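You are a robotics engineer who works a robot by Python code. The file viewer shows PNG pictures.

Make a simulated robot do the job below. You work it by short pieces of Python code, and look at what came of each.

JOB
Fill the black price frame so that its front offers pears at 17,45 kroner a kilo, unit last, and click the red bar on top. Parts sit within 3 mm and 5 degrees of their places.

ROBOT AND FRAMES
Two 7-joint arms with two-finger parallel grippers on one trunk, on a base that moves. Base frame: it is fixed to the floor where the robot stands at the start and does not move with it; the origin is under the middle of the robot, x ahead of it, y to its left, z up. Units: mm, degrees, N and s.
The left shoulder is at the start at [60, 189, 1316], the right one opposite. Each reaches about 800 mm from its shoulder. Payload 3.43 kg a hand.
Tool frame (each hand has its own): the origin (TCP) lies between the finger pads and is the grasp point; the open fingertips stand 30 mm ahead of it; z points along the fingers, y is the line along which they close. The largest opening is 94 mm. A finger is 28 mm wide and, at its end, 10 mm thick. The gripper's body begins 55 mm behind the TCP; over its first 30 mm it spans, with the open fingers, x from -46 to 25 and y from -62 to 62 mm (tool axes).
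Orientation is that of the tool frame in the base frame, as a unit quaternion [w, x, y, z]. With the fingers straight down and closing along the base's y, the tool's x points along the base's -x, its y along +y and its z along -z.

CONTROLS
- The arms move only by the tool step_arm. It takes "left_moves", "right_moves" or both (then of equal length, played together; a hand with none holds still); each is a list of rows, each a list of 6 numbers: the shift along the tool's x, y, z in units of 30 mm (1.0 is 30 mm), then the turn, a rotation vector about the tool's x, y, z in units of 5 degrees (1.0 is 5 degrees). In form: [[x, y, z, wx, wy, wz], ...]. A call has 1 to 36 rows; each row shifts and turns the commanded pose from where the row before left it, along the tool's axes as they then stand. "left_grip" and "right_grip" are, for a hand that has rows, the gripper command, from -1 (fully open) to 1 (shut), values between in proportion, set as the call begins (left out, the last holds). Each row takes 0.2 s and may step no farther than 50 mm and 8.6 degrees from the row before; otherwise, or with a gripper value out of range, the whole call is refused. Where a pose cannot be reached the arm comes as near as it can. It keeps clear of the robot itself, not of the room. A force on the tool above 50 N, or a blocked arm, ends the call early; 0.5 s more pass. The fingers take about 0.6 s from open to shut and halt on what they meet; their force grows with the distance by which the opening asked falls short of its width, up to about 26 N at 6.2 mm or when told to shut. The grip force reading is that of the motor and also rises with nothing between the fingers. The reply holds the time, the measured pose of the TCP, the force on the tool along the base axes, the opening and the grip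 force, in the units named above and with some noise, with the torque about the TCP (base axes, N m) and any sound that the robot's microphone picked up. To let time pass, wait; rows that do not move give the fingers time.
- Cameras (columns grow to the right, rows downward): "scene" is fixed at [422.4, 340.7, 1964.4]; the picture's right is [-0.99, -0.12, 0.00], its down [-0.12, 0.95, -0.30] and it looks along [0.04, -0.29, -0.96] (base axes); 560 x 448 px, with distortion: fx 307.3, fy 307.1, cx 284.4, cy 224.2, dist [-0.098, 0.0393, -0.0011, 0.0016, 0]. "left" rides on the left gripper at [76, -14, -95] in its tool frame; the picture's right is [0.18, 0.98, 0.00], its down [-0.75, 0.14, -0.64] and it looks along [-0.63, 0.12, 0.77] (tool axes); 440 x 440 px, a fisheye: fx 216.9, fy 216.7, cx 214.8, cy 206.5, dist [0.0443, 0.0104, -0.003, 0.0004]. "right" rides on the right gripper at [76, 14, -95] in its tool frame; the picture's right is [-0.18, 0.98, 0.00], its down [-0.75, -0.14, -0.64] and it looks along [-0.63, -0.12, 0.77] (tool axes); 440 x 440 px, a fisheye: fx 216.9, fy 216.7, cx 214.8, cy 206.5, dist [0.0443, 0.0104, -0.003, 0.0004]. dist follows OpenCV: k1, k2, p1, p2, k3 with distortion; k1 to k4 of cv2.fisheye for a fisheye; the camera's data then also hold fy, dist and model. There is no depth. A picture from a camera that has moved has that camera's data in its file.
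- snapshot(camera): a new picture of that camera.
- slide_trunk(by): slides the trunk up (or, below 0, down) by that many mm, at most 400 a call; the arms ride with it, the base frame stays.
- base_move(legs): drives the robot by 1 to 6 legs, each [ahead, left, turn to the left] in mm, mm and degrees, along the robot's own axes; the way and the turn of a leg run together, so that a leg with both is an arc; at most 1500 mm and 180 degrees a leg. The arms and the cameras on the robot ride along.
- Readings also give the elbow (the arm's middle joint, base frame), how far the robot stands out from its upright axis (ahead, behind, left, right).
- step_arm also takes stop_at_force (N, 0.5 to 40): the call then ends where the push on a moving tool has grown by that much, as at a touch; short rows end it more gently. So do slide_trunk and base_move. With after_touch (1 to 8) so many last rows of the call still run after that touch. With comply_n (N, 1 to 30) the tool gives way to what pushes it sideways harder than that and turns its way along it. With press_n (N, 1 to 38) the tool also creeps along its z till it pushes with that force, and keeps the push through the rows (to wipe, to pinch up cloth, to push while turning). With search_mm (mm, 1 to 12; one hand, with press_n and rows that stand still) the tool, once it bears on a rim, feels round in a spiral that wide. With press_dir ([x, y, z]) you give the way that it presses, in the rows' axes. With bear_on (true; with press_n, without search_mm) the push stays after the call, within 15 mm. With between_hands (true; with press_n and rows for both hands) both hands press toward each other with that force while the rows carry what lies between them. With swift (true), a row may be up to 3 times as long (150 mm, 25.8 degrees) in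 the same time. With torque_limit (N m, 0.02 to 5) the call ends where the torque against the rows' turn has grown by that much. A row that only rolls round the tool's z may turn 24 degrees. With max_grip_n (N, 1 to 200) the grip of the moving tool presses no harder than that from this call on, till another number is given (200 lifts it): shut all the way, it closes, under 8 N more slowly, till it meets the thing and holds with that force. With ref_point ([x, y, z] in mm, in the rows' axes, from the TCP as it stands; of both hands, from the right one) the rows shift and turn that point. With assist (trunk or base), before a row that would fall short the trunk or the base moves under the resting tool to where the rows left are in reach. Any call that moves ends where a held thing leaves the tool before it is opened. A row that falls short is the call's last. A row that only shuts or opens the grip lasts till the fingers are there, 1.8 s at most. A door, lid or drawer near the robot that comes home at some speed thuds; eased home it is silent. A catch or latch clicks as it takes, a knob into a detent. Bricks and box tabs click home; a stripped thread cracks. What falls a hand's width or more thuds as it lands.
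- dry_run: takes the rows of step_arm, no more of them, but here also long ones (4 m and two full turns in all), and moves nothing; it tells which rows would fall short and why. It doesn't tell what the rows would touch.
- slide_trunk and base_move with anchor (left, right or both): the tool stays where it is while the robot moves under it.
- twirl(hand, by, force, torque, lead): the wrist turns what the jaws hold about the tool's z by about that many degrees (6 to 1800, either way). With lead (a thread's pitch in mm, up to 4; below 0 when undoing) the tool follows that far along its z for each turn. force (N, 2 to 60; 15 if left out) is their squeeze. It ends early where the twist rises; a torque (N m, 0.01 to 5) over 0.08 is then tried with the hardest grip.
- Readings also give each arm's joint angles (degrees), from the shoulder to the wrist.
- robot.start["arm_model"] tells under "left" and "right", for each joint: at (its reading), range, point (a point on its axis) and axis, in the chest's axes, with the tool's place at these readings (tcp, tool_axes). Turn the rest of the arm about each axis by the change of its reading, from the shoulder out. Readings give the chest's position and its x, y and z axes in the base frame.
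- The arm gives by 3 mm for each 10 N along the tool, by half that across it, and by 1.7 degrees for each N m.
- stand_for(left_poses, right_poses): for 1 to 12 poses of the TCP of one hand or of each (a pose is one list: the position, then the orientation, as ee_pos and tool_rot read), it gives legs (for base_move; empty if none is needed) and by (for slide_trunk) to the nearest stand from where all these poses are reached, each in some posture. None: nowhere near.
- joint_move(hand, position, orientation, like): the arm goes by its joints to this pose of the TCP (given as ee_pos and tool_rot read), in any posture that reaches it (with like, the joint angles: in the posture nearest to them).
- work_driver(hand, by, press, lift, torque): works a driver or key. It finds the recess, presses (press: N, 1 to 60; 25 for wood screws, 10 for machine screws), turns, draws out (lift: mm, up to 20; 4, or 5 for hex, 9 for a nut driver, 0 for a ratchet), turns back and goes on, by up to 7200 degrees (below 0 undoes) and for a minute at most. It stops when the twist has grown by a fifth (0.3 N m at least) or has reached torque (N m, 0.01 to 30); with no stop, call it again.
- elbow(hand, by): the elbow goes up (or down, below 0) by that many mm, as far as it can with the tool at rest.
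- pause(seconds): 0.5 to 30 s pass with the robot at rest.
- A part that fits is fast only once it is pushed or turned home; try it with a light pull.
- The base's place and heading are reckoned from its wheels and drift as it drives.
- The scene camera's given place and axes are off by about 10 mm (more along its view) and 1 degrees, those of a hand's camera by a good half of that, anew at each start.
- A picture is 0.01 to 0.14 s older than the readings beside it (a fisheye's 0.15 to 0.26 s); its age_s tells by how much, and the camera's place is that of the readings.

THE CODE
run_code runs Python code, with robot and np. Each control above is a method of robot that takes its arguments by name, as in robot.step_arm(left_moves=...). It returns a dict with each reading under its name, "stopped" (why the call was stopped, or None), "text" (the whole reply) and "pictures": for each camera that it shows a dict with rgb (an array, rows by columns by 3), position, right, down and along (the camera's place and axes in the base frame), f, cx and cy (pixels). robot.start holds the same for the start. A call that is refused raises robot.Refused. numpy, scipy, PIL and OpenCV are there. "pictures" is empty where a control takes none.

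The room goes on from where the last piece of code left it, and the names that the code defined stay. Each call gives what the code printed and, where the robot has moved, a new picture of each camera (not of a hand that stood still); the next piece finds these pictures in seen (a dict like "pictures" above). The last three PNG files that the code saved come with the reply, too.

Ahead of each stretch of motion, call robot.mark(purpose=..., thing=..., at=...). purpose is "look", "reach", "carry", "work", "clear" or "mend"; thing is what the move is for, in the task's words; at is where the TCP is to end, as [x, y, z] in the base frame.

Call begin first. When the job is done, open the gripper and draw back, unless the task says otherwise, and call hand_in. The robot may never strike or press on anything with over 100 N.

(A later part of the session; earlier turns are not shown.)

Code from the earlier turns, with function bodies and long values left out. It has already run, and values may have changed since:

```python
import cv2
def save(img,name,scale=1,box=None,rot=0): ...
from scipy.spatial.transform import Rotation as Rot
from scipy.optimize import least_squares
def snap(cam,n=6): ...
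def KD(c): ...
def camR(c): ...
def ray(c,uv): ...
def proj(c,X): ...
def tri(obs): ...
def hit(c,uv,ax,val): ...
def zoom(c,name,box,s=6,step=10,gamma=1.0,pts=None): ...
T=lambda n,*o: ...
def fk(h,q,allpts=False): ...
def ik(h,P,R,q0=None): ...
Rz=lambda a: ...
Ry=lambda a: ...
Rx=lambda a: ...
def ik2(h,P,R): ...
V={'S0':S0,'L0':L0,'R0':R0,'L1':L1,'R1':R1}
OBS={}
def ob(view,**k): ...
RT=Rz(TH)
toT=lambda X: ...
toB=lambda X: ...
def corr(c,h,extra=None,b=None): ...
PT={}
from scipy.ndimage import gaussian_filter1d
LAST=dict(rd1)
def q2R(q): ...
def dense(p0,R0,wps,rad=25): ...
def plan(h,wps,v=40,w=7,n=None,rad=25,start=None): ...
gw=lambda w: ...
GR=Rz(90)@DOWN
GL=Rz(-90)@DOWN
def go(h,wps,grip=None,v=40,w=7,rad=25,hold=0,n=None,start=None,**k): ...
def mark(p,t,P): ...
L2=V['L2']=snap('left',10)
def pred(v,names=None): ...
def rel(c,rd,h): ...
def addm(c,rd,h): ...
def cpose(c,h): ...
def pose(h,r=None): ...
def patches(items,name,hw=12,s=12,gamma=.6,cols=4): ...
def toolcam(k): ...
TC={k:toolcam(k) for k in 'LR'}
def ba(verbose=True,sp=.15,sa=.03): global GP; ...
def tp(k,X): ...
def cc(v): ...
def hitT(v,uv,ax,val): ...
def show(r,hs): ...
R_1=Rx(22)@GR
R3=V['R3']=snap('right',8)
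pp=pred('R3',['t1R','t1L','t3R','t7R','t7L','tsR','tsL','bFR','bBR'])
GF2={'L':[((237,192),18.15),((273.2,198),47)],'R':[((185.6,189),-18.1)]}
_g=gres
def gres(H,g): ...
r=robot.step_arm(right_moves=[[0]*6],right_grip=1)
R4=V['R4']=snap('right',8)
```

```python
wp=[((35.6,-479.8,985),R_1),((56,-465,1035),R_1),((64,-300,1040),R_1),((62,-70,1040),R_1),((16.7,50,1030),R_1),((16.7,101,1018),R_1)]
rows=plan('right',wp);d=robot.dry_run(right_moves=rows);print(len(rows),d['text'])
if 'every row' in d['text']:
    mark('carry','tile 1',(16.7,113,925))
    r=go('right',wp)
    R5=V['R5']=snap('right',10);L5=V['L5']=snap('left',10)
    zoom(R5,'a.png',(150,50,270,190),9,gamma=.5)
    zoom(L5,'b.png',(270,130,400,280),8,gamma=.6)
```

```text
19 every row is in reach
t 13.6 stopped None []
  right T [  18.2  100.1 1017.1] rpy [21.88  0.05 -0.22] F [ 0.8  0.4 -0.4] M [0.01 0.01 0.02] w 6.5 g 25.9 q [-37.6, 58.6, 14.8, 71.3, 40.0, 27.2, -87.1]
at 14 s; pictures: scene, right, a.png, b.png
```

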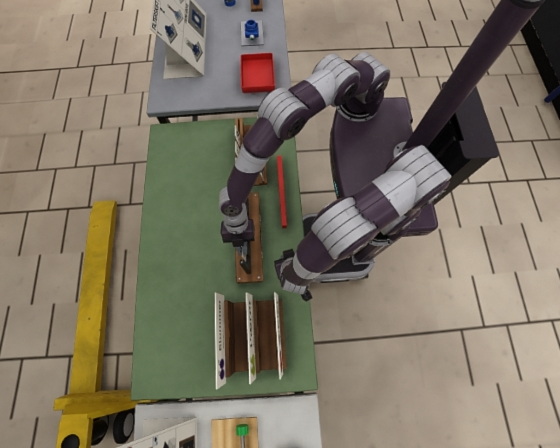

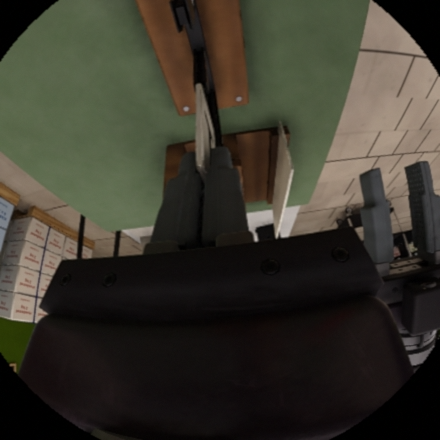

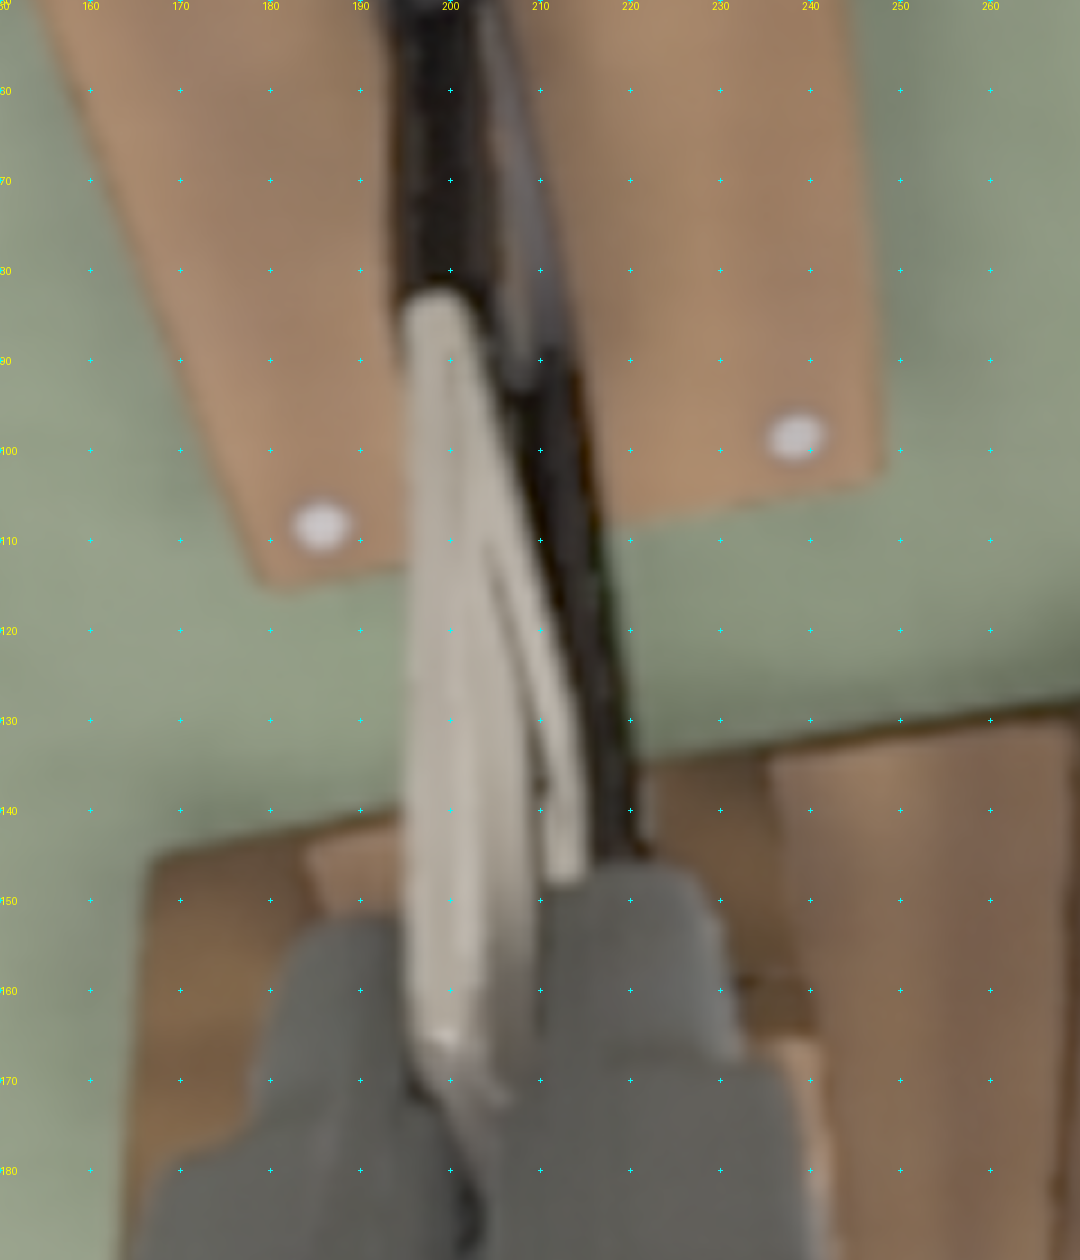

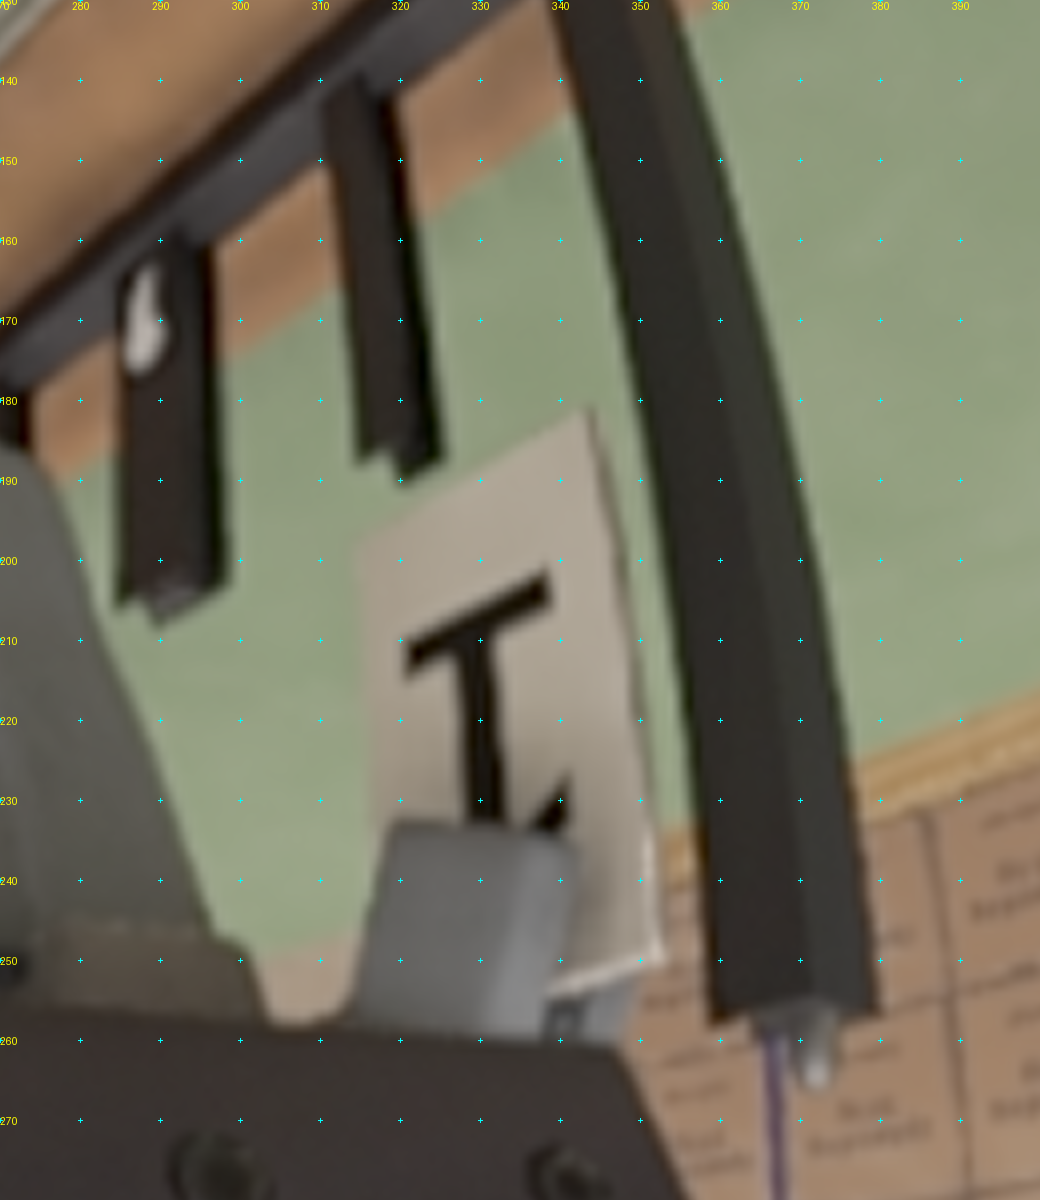

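```python
R5=V['R5']=snap('right',30)
def dark(c,hi=90):
    q=dict(c);q['flt']=np.clip(c['flt']*255/hi,0,255);return q
zoom(dark(R5),'a.png',(160,0,230,100),13,step=5,gamma=.8)
zoom(R5,'b.png',(160,100,320,260),6,gamma=.7)
print(pred('R5',['sFL','sBL','d1','d2','apR','apL','peR']))
print(pred('L5',['sFL','sBL','d1','d2','apR','pinL','comma']))
def track(v0,v1,names,hw=7):
    a=V[v0]['flt'].mean(2).astype(np.float32);b=V[v1]['flt'].mean(2).astype(np.float32)
    p0=np.array([OBS[v0,n] for n in names],np.float32).reshape(-1,1,2)
    g=np.array([OBS[v0,n]+(proj(cc(v1),PT[n])[0]-proj(cc(v0),PT[n])[0] if n in PT else 0) for n in names],np.float32)
    out={}
    for n,p,q in zip(names,p0[:,0],g):
        t=cv2.getRectSubPix(a,(2*hw+1,2*hw+1),tuple(map(float,p)));t=(t-t.mean())/t.std()
        def f(x):
            s=cv2.getRectSubPix(b,(2*hw+1,2*hw+1),(float(x[0]),float(x[1])));return ((s-s.mean())/s.std()-t).ravel()
        s=least_squares(f,q.astype(float),diff_step=3e-4);out[n]=s.x.round(2)
        if np.sqrt((s.fun**2).mean())>.35: print('poor',n,out.pop(n))
    return out
tr=track('L2','L5',[n for v,n in OBS if v=='L2']);print(tr)
```

```text
{'sFL': array([238.2,  98.5]), 'sBL': array([185.6, 108.4]), 'd1': array([201.1,  87.1]), 'd2': array([181.1,  14.4]), 'apR': array([291.1, 168.3]), 'apL': array([276.4, 237.6]), 'peR': array([229.9, 212.9])}
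{'sFL': array([332.9,  88.3]), 'sBL': array([368.9, 116.3]), 'd1': array([319.5, 187.9]), 'd2': array([291., 205.]), 'apR': array([358.1,  49.5]), 'pinL': array([370.7, 263.9]), 'comma': array([287.8, 171.4])}
poor pinL [372.67 262.97]
{'sFL': array([332.79,  87.12]), 'sBL': array([369.45, 115.23]), 'comma': array([288.1 , 170.54]), 'apR': array([358.24,  48.03]), 'bFL': array([194.15, 144.27]), 'bBL': array([204.52, 147.59]), 'bbL': array([199.39, 130.19]), 'd1': array([320.03, 187.3 ]), 'd2': array([291.43, 204.32]), 'sFR': array([225.79, 195.37])}
at 14 s; pictures: a.png, b.png
```

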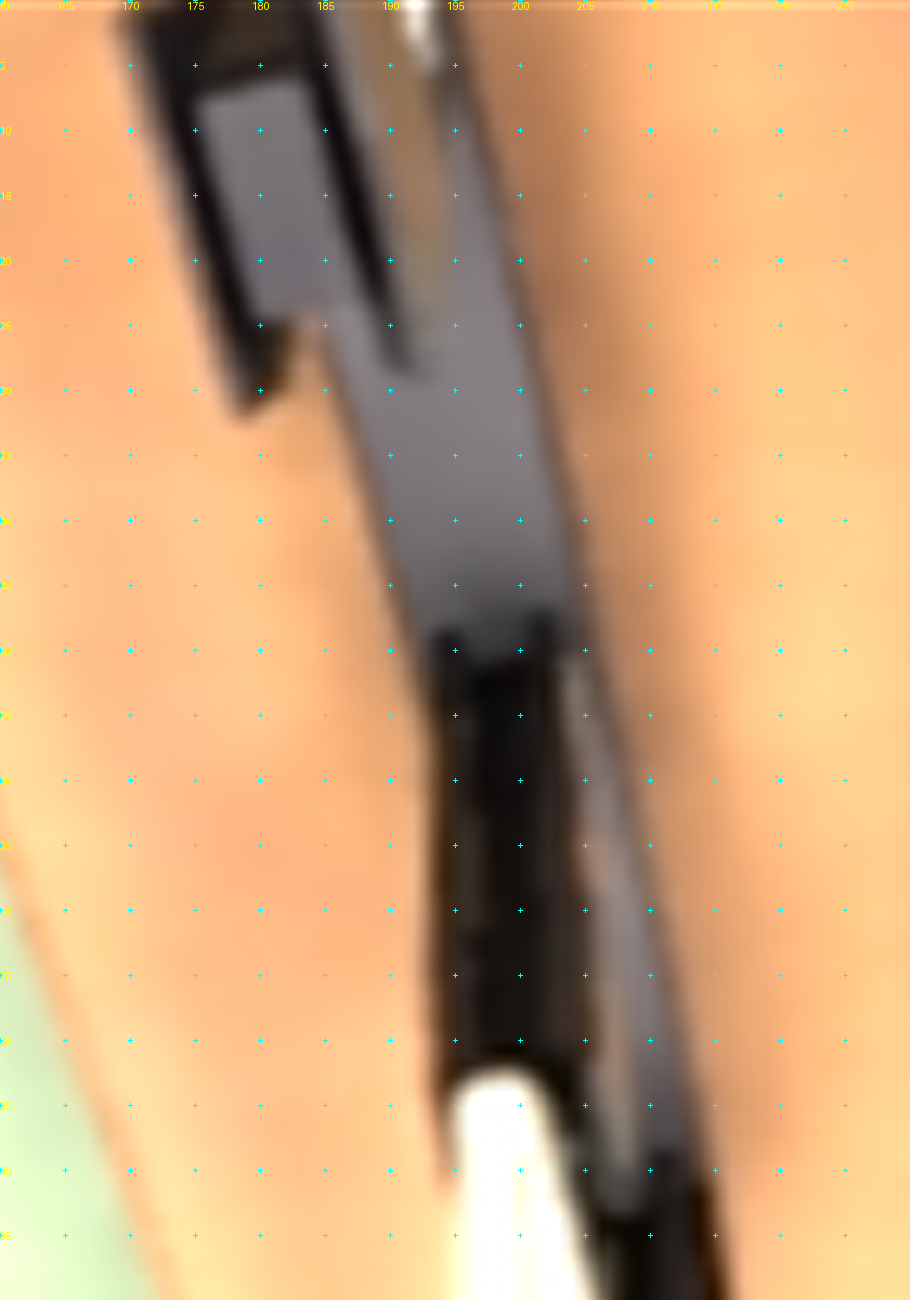

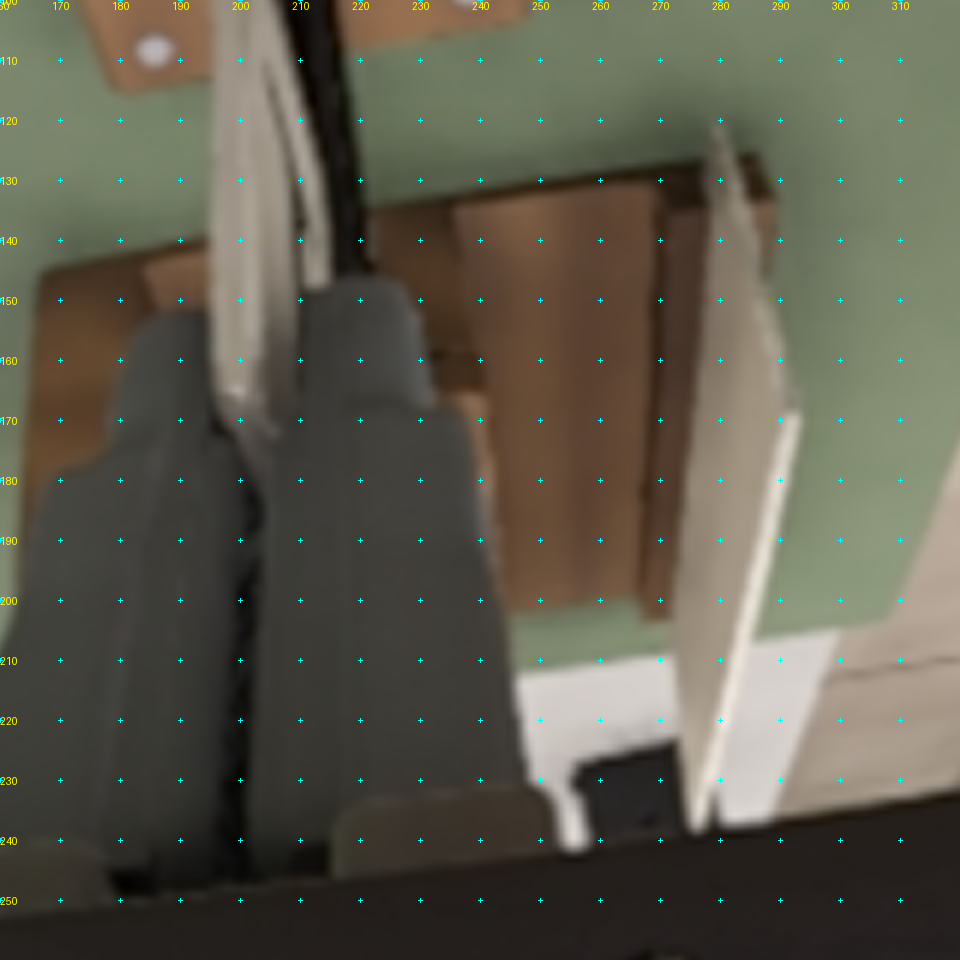

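```python
ob('L5',**tr);ob('L5',pinL=(371.9,263))
ob('R5',sFL=(238.4,98.5),sBL=(185.7,108.4),d2=(181.3,15.4),apR=(292.2,168.2),apL=(276,238.8))
ob('R5',k1=(198.2,82.2));ob('L5',k1=(314.6,198.7))
print(cpose(L2,'left')[0],cpose(L5,'left')[0],np.degrees(Rot.from_matrix(camR(L5)@camR(L2).T).as_rotvec())@RT)
ba(['t1','t7','d','pin','s','k'],sp=.4,sa=.08)
print('tile front corners in L5',[hitT('L5',uv,0,16.0) for uv in [(313.8,198.3),(343,180.8),(351.8,249)]])
print('d1 front',[hitT('L5',uv,0,10.5) for uv in [(314.5,188.5),(310.3,143)]],'back',[hitT('L5',uv,0,23) for uv in [(320.5,191.3),(325.7,187.5)]])
print('post front',[hitT('L5',uv,0,10.5) for uv in [(358.7,258.3),(348.8,180),(340.3,140),(371.7,254.8)]],'back',hitT('L5',(380,257),0,23))
print('d2 R5',[hitT('R5',uv,2,917) for uv in [(175,7.5),(183,6),(179.8,24.8),(187.5,23.3),(178.2,32.3),(193.5,29),(169,2)]])
print('d1 foot R5',[hitT('R5',uv,2,835) for uv in [(193,48.3),(195.7,51),(200.7,50.5),(203,46.7),(209.5,88.3),(209.5,93.3)]])
print('tile R5',[hitT('R5',uv,2,930) for uv in [(195,82.8),(201.3,82)]])
```

```text
[-135.94123623  150.83003452 1015.60348062] [-136.12289687  153.59095412 1015.43920383] [-0.09535778  0.07478604  0.10117939]
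cost 211.6 dof 262 base [ 5.12 -1.4  -0.03] G [ 23.5  40.   22.  -63.6 -63.6  13.8  30.2   0.8] gres 27.9
L [-0.76  1.83 -1.7  -0.2   0.37 -0.14] [0.2  0.66 0.63 0.08 0.07 0.07]
R [ 4.24  4.14  6.43  0.17 -0.01  0.09] [0.21 0.66 0.61 0.08 0.07 0.07]
S [-5.   -5.33 -5.34  0.57  0.33  0.56] [4.95 3.94 2.76 0.2  0.25 0.16]
S0 rms 0.13 [ 0.01 -0.01  0.01 -0.    0.   -0.  ] []
L0 rms 0.23 [-0.11 -0.21  0.56 -0.01 -0.04 -0.05] []
R0 rms 0.27 [ 0.15  0.2  -0.04  0.01 -0.03  0.03] [('bFL', [0.2, -1.1])]
L1 rms 0.22 [-0.57  0.59  1.27 -0.03  0.01  0.02] [('pinL', [0.1, 0.8])]
R1 rms 0.2 [ 0.06  0.29 -0.29  0.03  0.01  0.  ] []
L2 rms 0.1 [ 0.11 -0.04 -0.5   0.01 -0.    0.12] []
R2 rms 0.19 [-0.29  0.15 -1.16 -0.11 -0.07 -0.01] []
R3 rms 0.13 [ 0.18 -0.36  0.19  0.02  0.05  0.03] []
R5 rms 0.3 [ 0.1  -0.15  0.01 -0.05 -0.02  0.02] []
L5 rms 0.12 [ 0.37 -0.46 -0.06 -0.02 -0.07  0.  ] []
d1 [ 16.8  93.5 917.1] [0.6 0.4 0.8]
d2 [ 17.   34.2 917.1] [0.4 0.3 0.8]
d3 [ 17.2 -26.6 916.5] [0.7 0.6 1.3]
d4 [ 17.3 -80.2 916. ] [0.7 0.6 1.2]
k1 [ 16.8  82.1 929. ] [0.4 0.4 0.8]
pinL [  17.3  153.2 1025.8] [0.6 0.4 0.8]
pinR [  15.8 -140.9 1025.6] [0.7 0.5 1.1]
sBL [ 53.6 174.2 824.2] [0.6 0.5 0.9]
sFL [-19.1 174.  824.2] [0.5 0.5 0.8]
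sFR [ -19.4 -159.4  824.2] [0.5 0.6 0.9]
t1L [  41.7 -447.4  928.3] [0.3 0.6 0.8]
t1R [  41.2 -497.6  928.4] [0.3 0.5 0.8]
t7L [ -48.5 -447.6  886.7] [0.4 0.5 0.8]
t7R [ -48.9 -498.1  886.5] [0.4 0.5 0.8]
tile front corners in L5 [array([ 16. ,  81.6, 928.5]), array([ 16. , 131.3, 927.8]), array([  16. ,  132.6, 1008.1])]
d1 front [array([ 10.5,  89.4, 919.6]), array([ 10.5,  90.6, 840.7])] back [array([ 23. ,  88.1, 918.4]), array([ 23. ,  97.8, 917.3])]
post front [array([  10.5,  143.6, 1020.6]), array([ 10.5, 143. , 935.3]), array([ 10.5, 143. , 875.6]), array([  10.5,  157.7, 1020.4])] back [  23.   159.2 1020.7]
d2 R5 [array([ 19.5,  28.1, 917. ]), array([ 14.4,  28.4, 917. ]), array([ 19.7,  40.5, 917. ]), array([ 14.5,  40.8, 917. ]), array([ 22.1,  45.5, 917. ]), array([ 11.6,  45.7, 917. ]), array([ 22.2,  23.4, 917. ])]
d1 foot R5 [array([ 22.4,  89. , 835. ]), array([ 20.4,  92.8, 835. ]), array([ 15. ,  93.5, 835. ]), array([ 11.7,  89.7, 835. ]), array([ 15.2, 144.1, 835. ]), array([ 16.6, 151.3, 835. ])]
tile R5 [array([ 19. ,  81.5, 930. ]), array([ 14.4,  81.9, 930. ])]
at 14 s; pictures: none, as the robot has not moved
```

```python
r=go('right',[((18.4,113.7,1010),R_1)],v=12,stop_at_force=6)
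R6=V['R6']=snap('right',10);L6=V['L6']=snap('left',10)
zoom(L6,'b.png',(300,165,365,225),12,step=5,gamma=.6)
zoom(R6,'a.png',(170,40,250,130),9,step=5,gamma=.45)
```

```text
t 15.1 stopped stopped in row 3 (right hand): the force on the tool changed by as much as was asked; the commanded pose now lies on the row's line, as far along as the tool got ["stopped in row 3 (right hand): the force on the tool changed by as much as was asked; the commanded pose now lies on the row's line, as far along as the tool got"]
  right T [  17.8  111.  1009.5] rpy [21.79 -0.01 -0.14] F [ 0.6 -1.6  0.2] M [-0.02  0.   -0.02] w 6.5 g 26.3 q [-38.6, 61.0, 13.8, 69.0, 38.7, 27.6, -84.7]
at 15 s; pictures: scene, right, b.png, a.png
```

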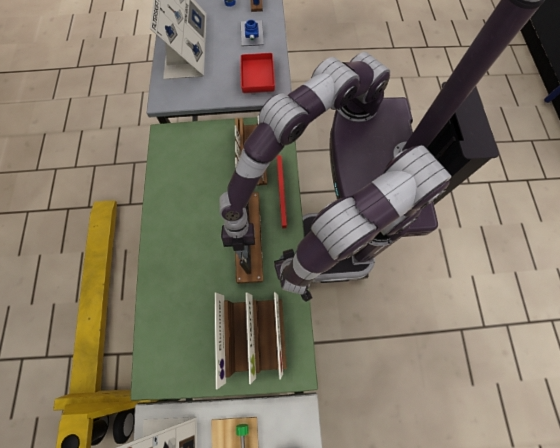

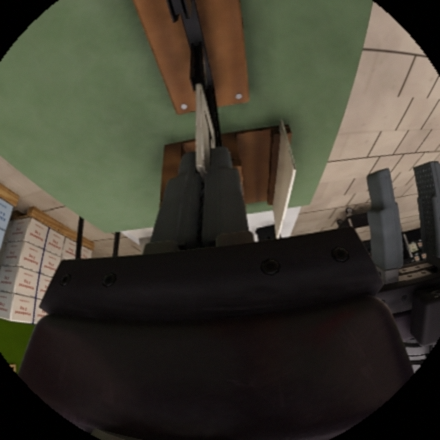

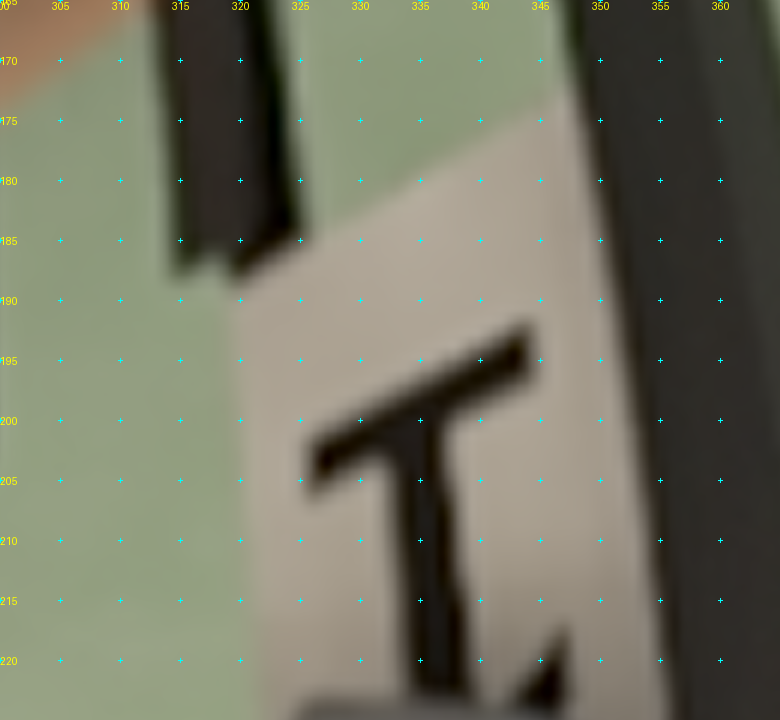

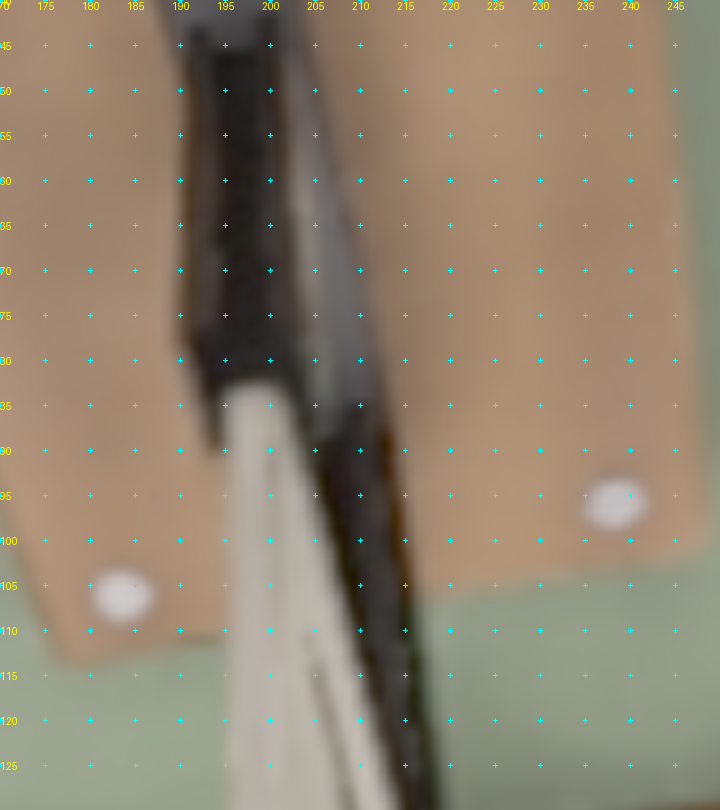

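```python
from scipy.ndimage import map_coordinates
def ortho(v,O,A,B,ra,rb,res=0.1):
    a=np.arange(ra[0],ra[1],res);b=np.arange(rb[0],rb[1],res);aa,bb=np.meshgrid(a,b)
    X=np.array(O)+aa[...,None]*np.array(A)+bb[...,None]*np.array(B);uv=proj(cc(v),toB(X.reshape(-1,3))).astype(np.float32)
    return cv2.remap(V[v]['flt'].astype(np.float32),uv[:,0].reshape(aa.shape),uv[:,1].reshape(aa.shape),cv2.INTER_CUBIC)
def edge(v,X,d,along,sign,rng=2.5,L=3,ch=None):
    t=np.arange(-rng-1,rng+1,.05);prof=0
    img=V[v]['flt'].mean(2) if ch is None else V[v]['flt']@np.array(ch,float)
    for s in np.linspace(-L,L,9):
        uv=proj(cc(v),toB(np.array(X,float)+np.outer(t,d)+s*np.array(along)));prof=prof+map_coordinates(img,[uv[:,1],uv[:,0]],order=3)/9
    g=gaussian_filter1d(prof,6,order=1)*sign*20;i=20+np.argmax(g[20:-20])
    return round(float(np.array(X,float)@np.array(d)+t[i]),2),round(float(g[i]))
U,VV,Z=np.eye(3)
print('tile near edge back',[(z,edge('R5',(19,81.9,z),U,Z,-1)) for z in (935,945,955,965,975,985,995,1003)])
print('tile near edge front',[(z,edge('R5',(15,81.9,z),U,Z,-1,rng=1.5)) for z in (995,1000,1004)])
print('tile far edge front',[(z,edge('R5',(14.5,131.7,z),U,Z,1)) for z in (932,938,944,950)])
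print('tile bottom front',[(v_,edge('R5',(14.5,v_,928.5),U,VV,1)) for v_ in (88,98,108,118,127)])
print('post front',[(z,edge('R5',(11,157.7,z),U,Z,-1)) for z in (845,860,875,890,905,920)])
print('d1 back',[(z,edge('R5',(22.5,89.4,z),U,Z,1)) for z in (870,880,890,900,910)])
print('rail front',[(v_,edge('R5',(9,v_,836),U,VV,1,ch=(-1,0,1))) for v_ in (30,50,70,90,110,130)])
print('rail back',[(v_,edge('R5',(25,v_,836),U,VV,-1,ch=(-1,0,1))) for v_ in (60,70,80,90)])
print(cpose(R5,'right'),toT(cc('R5')['position']))
print('fingers mid',hitT('R5',(201.3,205),2,1040),hitT('R5',(199,240),2,1060))
```

```text
tile near edge back [(935, (18.85, 45)), (945, (18.6, 18)), (955, (19.1, 16)), (965, (19.05, 25)), (975, (19.3, 23)), (985, (19.6, 25)), (995, (19.8, 46)), (1003, (19.75, 66))]
tile near edge front [(995, (16.45, 7)), (1000, (14.05, 5)), (1004, (14.0, 3))]
tile far edge front [(932, (14.5, 49)), (938, (14.25, 46)), (944, (14.4, 47)), (950, (14.75, 30))]
tile bottom front [(88, (14.95, 48)), (98, (14.85, 49)), (108, (14.6, 57)), (118, (14.65, 61)), (127, (14.65, 54))]
post front [(845, (9.85, 24)), (860, (9.85, 24)), (875, (9.75, 23)), (890, (9.7, 22)), (905, (9.7, 16)), (920, (10.5, 14))]
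d1 back [(870, (22.6, 23)), (880, (22.6, 29)), (890, (22.6, 29)), (900, (22.65, 27)), (910, (22.4, 30))]
rail front [(30, (6.5, 0)), (50, (8.65, 10)), (70, (8.65, 9)), (90, (8.75, 8)), (110, (8.8, 9)), (130, (9.0, 9))]
rail back [(60, (24.3, 4)), (70, (24.8, 13)), (80, (24.8, 13)), (90, (24.85, 11))]
(array([  18.15656148,  100.08408021, 1017.05354731]), array([[-0.00382765, -0.99999249,  0.00060336],
       [-0.92795853,  0.00377678,  0.37266434],
       [-0.37266382,  0.00086654, -0.92796602]])) [   1.0858775     2.28167011 1077.76739522]
fingers mid [  14.9   67.9 1040. ] [  12.    49.4 1060. ]
at 15 s; pictures: none, as the robot has not moved
```

```python
R_1b=Ry(-0.7)@R_1
r=go('right',[((17.5,111,1009.7),Ry(-0.6)@R_1),((17.4,113.6,1009.7),R_1b)],v=2,w=.5,rad=0,stop_at_force=6)
R6=V['R6']=snap('right',10);L6=V['L6']=snap('left',10)
zoom(L6,'b.png',(300,165,365,225),12,step=5,gamma=.6)
zoom(R6,'a.png',(170,40,250,130),9,step=5,gamma=.45)
```

```text
t 16.7 stopped stopped in row 5 (right hand): the force on the tool changed by as much as was asked; the commanded pose now lies on the row's line, as far along as the tool got ["stopped in row 5 (right hand): the force on the tool changed by as much as was asked; the commanded pose now lies on the row's line, as far along as the tool got"]
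  right T [  18.7  110.7 1010.9] rpy [22.05 -0.5  -0.06] F [-0.6 -5.2 -0.3] M [-0.01 -0.04  0.  ] w 6.5 g 26.1 q [-38.6, 60.8, 14.1, 69.1, 39.3, 27.1, -85.5]
at 17 s; pictures: scene, b.png, a.png
```

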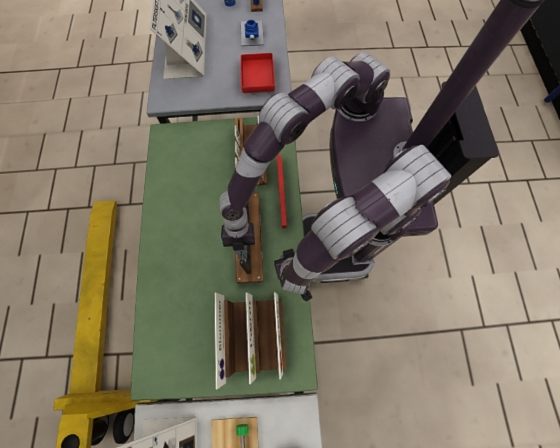

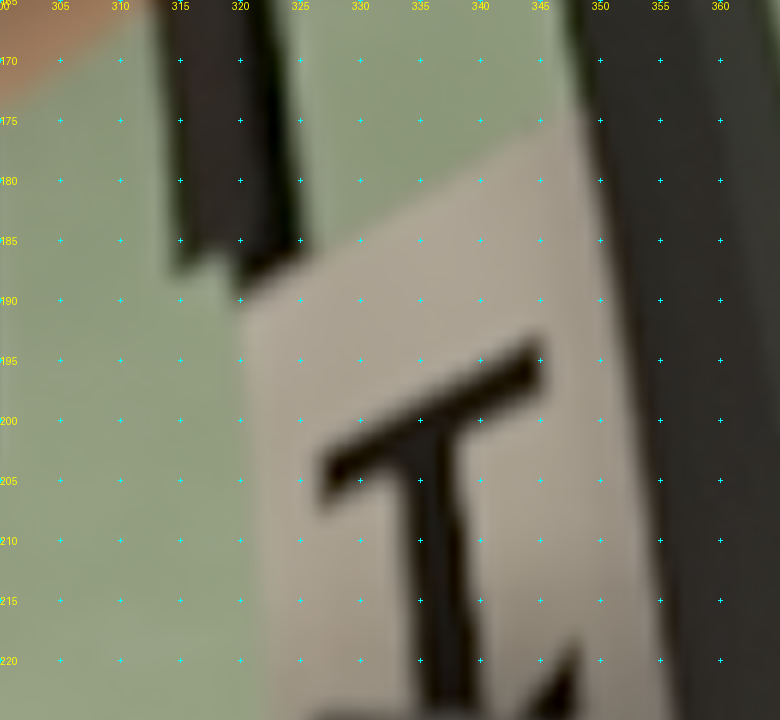

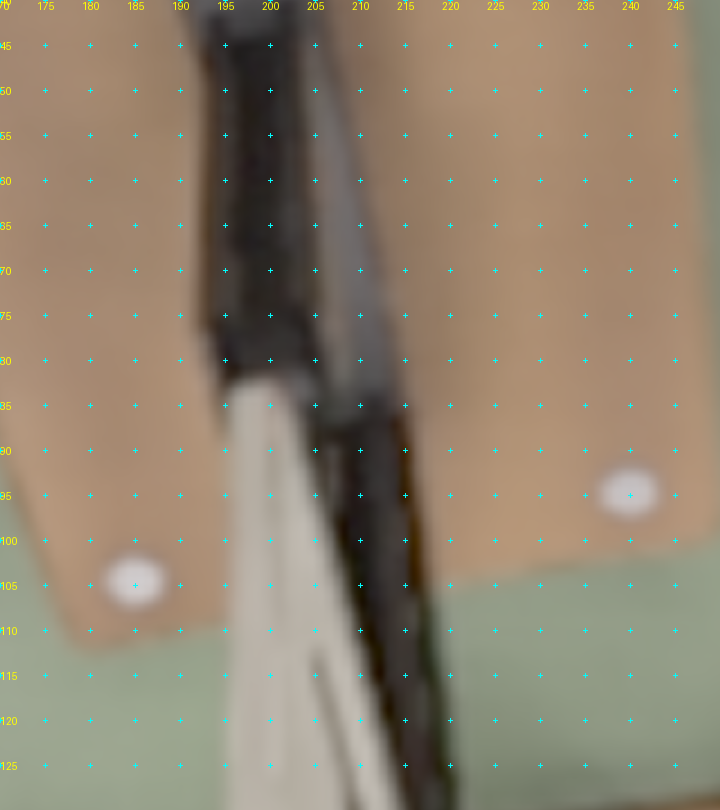

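```python
def m1(v):
    p,R=cpose(V[v],'right');zb=p[2]-88.6;vn=p[1]-18.2;print(p.round(1))
    print('tile near edge back',[(z,edge(v,(19.5,vn,zb+z),U,Z,-1)) for z in (15,25,35,45,55,65,74)])
    print('tile far edge front',[(z,edge(v,(15,vn+50,zb+z),U,Z,1)) for z in (4,10,16,22)])
    print('tile bottom front',[(d,edge(v,(15,vn+d,zb),U,VV,1)) for d in (6,16,26,36,45)])
    print('post front',[(z,edge(v,(10,157.7,z),U,Z,-1)) for z in (845,860,875,890,905)])
    print('d1 back',[(z,edge(v,(22.5,89.4,z),U,Z,1)) for z in (870,880,890,900,910)])
m1('R6');print(pred('R6',['sFL','sBL']))
```

```text
[  18.7  110.7 1010.9]
tile near edge back [(15, (19.7, 14)), (25, (19.7, 19)), (35, (19.95, 24)), (45, (20.2, 24)), (55, (20.3, 27)), (65, (20.45, 45)), (74, (20.4, 64))]
tile far edge front [(4, (15.25, 47)), (10, (15.15, 49)), (16, (15.3, 47)), (22, (15.4, 27))]
tile bottom front [(6, (16.0, 42)), (16, (15.85, 54)), (26, (15.6, 54)), (36, (15.65, 59)), (45, (15.6, 53))]
post front [(845, (9.7, 23)), (860, (9.8, 25)), (875, (9.7, 25)), (890, (9.55, 24)), (905, (9.65, 22))]
d1 back [(870, (22.2, 23)), (880, (22.25, 27)), (890, (22.35, 32)), (900, (22.3, 35)), (910, (22.2, 31))]
{'sFL': array([239.9,  93.6]), 'sBL': array([184.9, 103.7])}
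at 17 s; pictures: none, as the robot has not moved
```

```python
def nudge(h,steps,rot=None,**k):
    p,R=pose(h);rows=[]
    for i,s in enumerate(steps):
        w=np.zeros(3) if rot is None or i>0 else np.array(rot,float)
        rows.append(np.r_[R.T@np.array(s,float)/30,R.T@w/5].tolist());R=Rot.from_rotvec(np.radians(w)).as_matrix()@R
    r=robot.step_arm(**{h+'_moves':rows},**k);show(r,[h]);return r
r=nudge('right',[(-.6,-.3,0),(-.5,0,0),(-.5,0,0),(0,.8,0),(0,.8,0),(0,.8,0)],rot=(0,-.3,0),stop_at_force=5)
R6=V['R6']=snap('right',10);m1('R6')
```

```text
t 18.2 stopped None []
  right T [  16.9  112.6 1009.7] rpy [22.09 -0.72  0.12] F [ 0.1 -0.  -0.5] M [-0.01 -0.03 -0.02] w 6.5 g 26.0 q [-38.9, 60.5, 14.5, 69.2, 39.8, 26.7, -86.1]
[  16.9  112.6 1009.7]
tile near edge back [(15, (17.9, 17)), (25, (18.0, 21)), (35, (18.15, 24)), (45, (18.65, 28)), (55, (18.7, 33)), (65, (18.7, 48)), (74, (18.65, 67))]
tile far edge front [(4, (13.8, 48)), (10, (13.6, 48)), (16, (13.75, 50)), (22, (13.95, 31))]
tile bottom front [(6, (14.3, 46)), (16, (14.1, 50)), (26, (14.05, 59)), (36, (14.1, 60)), (45, (14.0, 55))]
post front [(845, (9.65, 23)), (860, (9.6, 27)), (875, (9.5, 27)), (890, (9.65, 25)), (905, (9.75, 17))]
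d1 back [(870, (22.15, 22)), (880, (22.15, 24)), (890, (22.2, 30)), (900, (22.05, 35)), (910, (21.9, 33))]
at 18 s; pictures: scene
```

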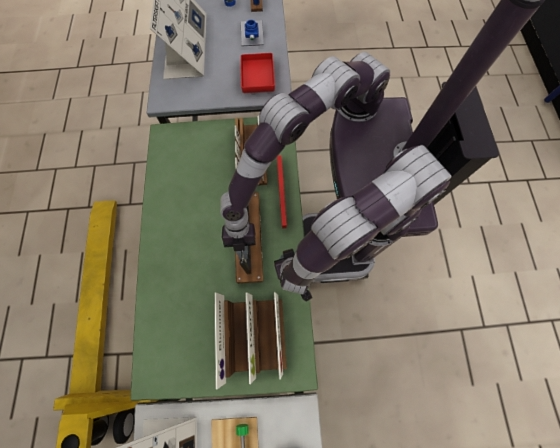

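```python
r=nudge('right',[(.2,1.2,-.5),(0,0,-3),(0,0,-4),(0,0,-5),(0,0,-8),(0,0,-10)],stop_at_force=6)
L6=V['L6']=snap('left',6)
zoom(L6,'b.png',(270,110,400,280),6,gamma=.6)
```

```text
t 20.1 stopped None []
  right T [ 16.8 113.6 979.8] rpy [22.26 -0.76  0.15] F [-0.  -0.2  0.1] M [ 0.02 -0.04 -0.01] w 6.5 g 26.1 q [-39.0, 65.0, 15.2, 65.3, 41.8, 25.6, -88.2]
at 20 s; pictures: scene, right, b.png
```

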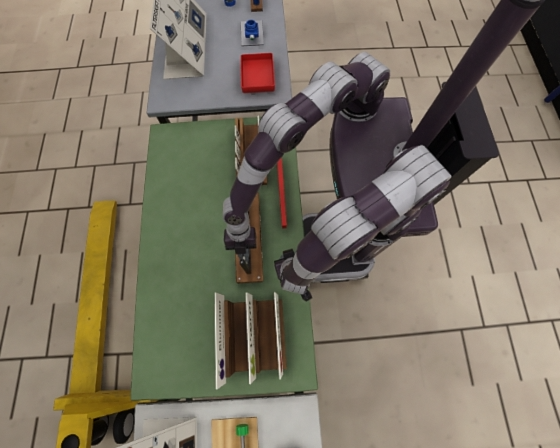

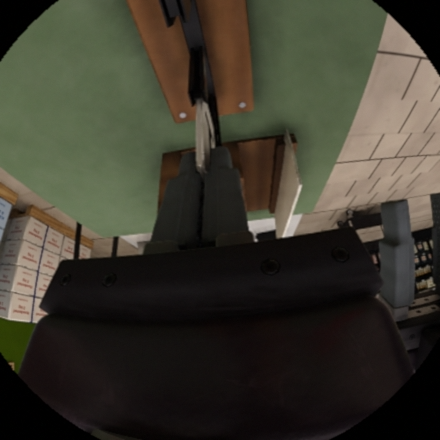

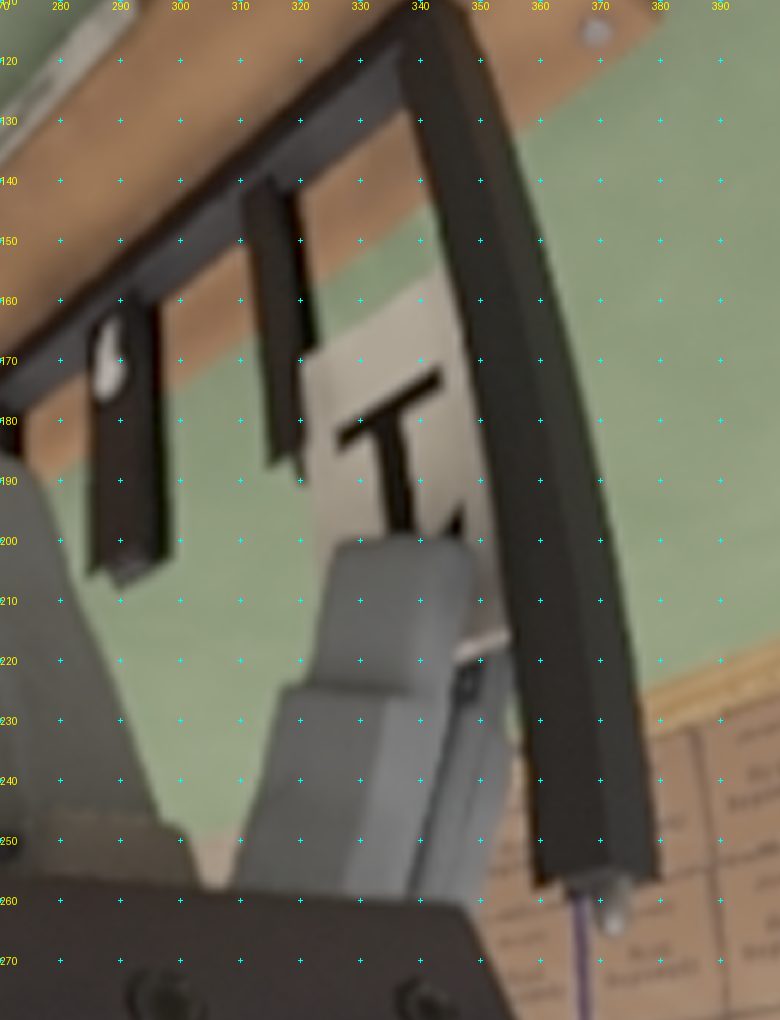

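```python
r=nudge('right',[(0,0,-16),(0,0,-16),(0,0,-16),(0,0,-3),(0,0,-2),(0,0,-2),(0,0,-2),(0,0,-2)],stop_at_force=4)
L6=V['L6']=snap('left',6)
zoom(L6,'b.png',(270,100,400,280),6,gamma=.6)
```

```text
t 23.4 stopped stopped in row 7 (right hand): the force on the tool changed by as much as was asked; the commanded pose now lies on the row's line, as far along as the tool got ["stopped in row 7 (right hand): the force on the tool changed by as much as was asked; the commanded pose now lies on the row's line, as far along as the tool got"]
  right T [ 17.  114.4 927.1] rpy [22.13 -0.68  0.13] F [-0.5 -1.   0. ] M [-0.01 -0.01 -0.03] w 6.5 g 26.3 q [-39.0, 73.8, 15.5, 57.7, 43.9, 24.5, -90.5]
at 23 s; pictures: scene, right, b.png
```

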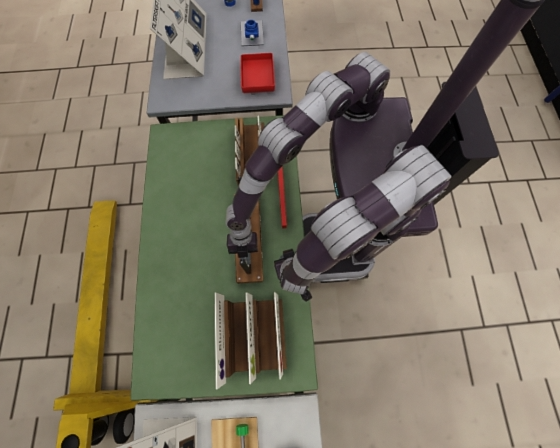

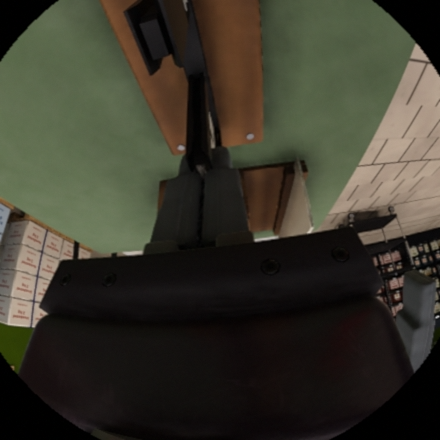

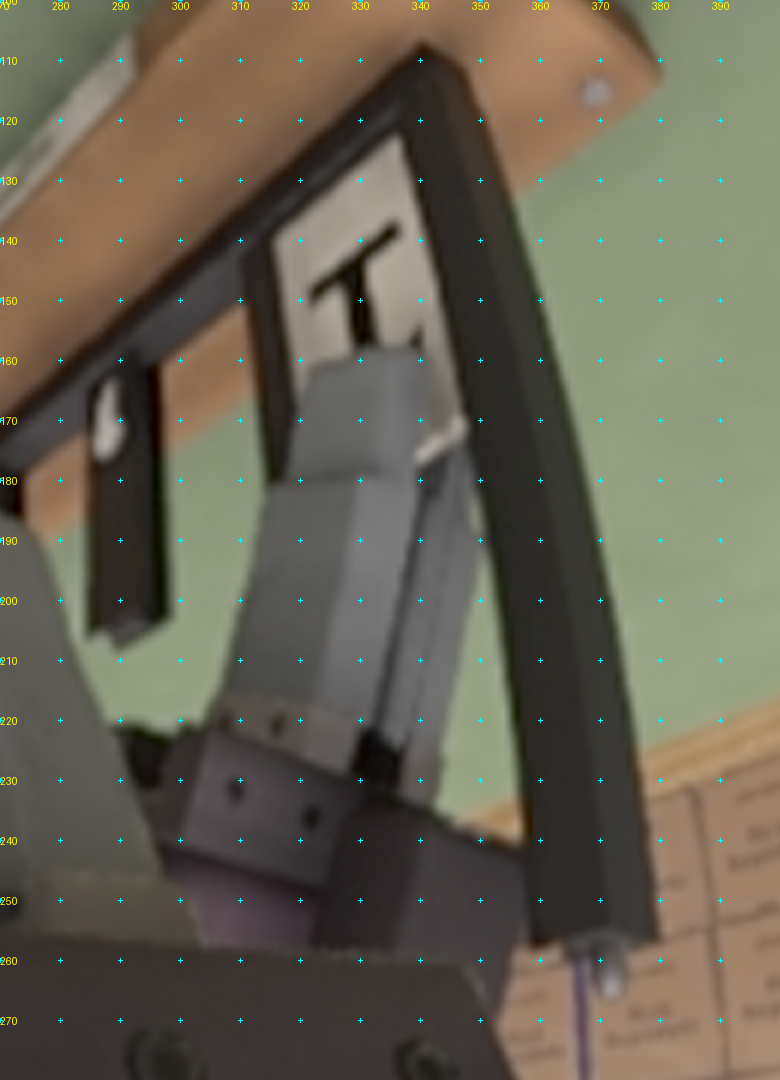

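```python
mark('clear','tile 1',(17,97,969))
r=robot.step_arm(right_moves=[[0]*6],right_grip=gw(32));show(r,['right'])
p,R=pose('right')
wp=[(p-50*R[:,2],R),((-50,0,1010),Rx(15)@GR),((-60,-200,1010),Rx(6)@GR),((-54.4,-472.8,965),GR),((-54.4,-472.8,897),GR)]
rows=plan('right',wp);d=robot.dry_run(right_moves=rows);print(len(rows),d['text'])
if 'every row' in d['text']:
    mark('reach','tile 7',wp[-1][0])
    r=go('right',wp)
    R7=V['R7']=snap('right',8);L7=V['L7']=snap('left',8)
    pp=pred('R7',['t7R','t7L','t1R','t1L','tsR','bFR','bBR']);print(pp)
    zoom(R7,'a.png',(40,90,320,280),5,gamma=.8,pts=pp.values())
    zoom(L7,'b.png',(270,100,400,220),6,gamma=.6)
```

```text
t 24.0 stopped None []
  right T [ 17.  114.5 927. ] rpy [22.06 -0.64  0.14] F [ 0.4  0.3 -0.6] M [ 0.01 -0.01 -0.01] w 31.7 g 0.0 q [-39.0, 73.9, 15.4, 57.7, 43.7, 24.6, -90.3]
20 every row is in reach
t 29.0 stopped None []
  right T [ -53.9 -473.   895.2] rpy [ 0.2  -0.07  0.12] F [0.2 0.1 1. ] M [ 0.01 -0.02  0.01] w 31.7 g 0.1 q [32.9, 57.8, 34.8, 77.5, 1.0, 9.8, -124.1]
{'t7R': array([187.9, 149.2]), 't7L': array([207.3, 220.7]), 't1R': array([ 19.3, 227.2]), 't1L': array([ 70.9, 281.5]), 'tsR': array([213.9, 242.5]), 'bFR': array([300.6, 249.7]), 'bBR': array([285.8, 251.8])}
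at 29 s; pictures: scene, right, a.png, b.png
```

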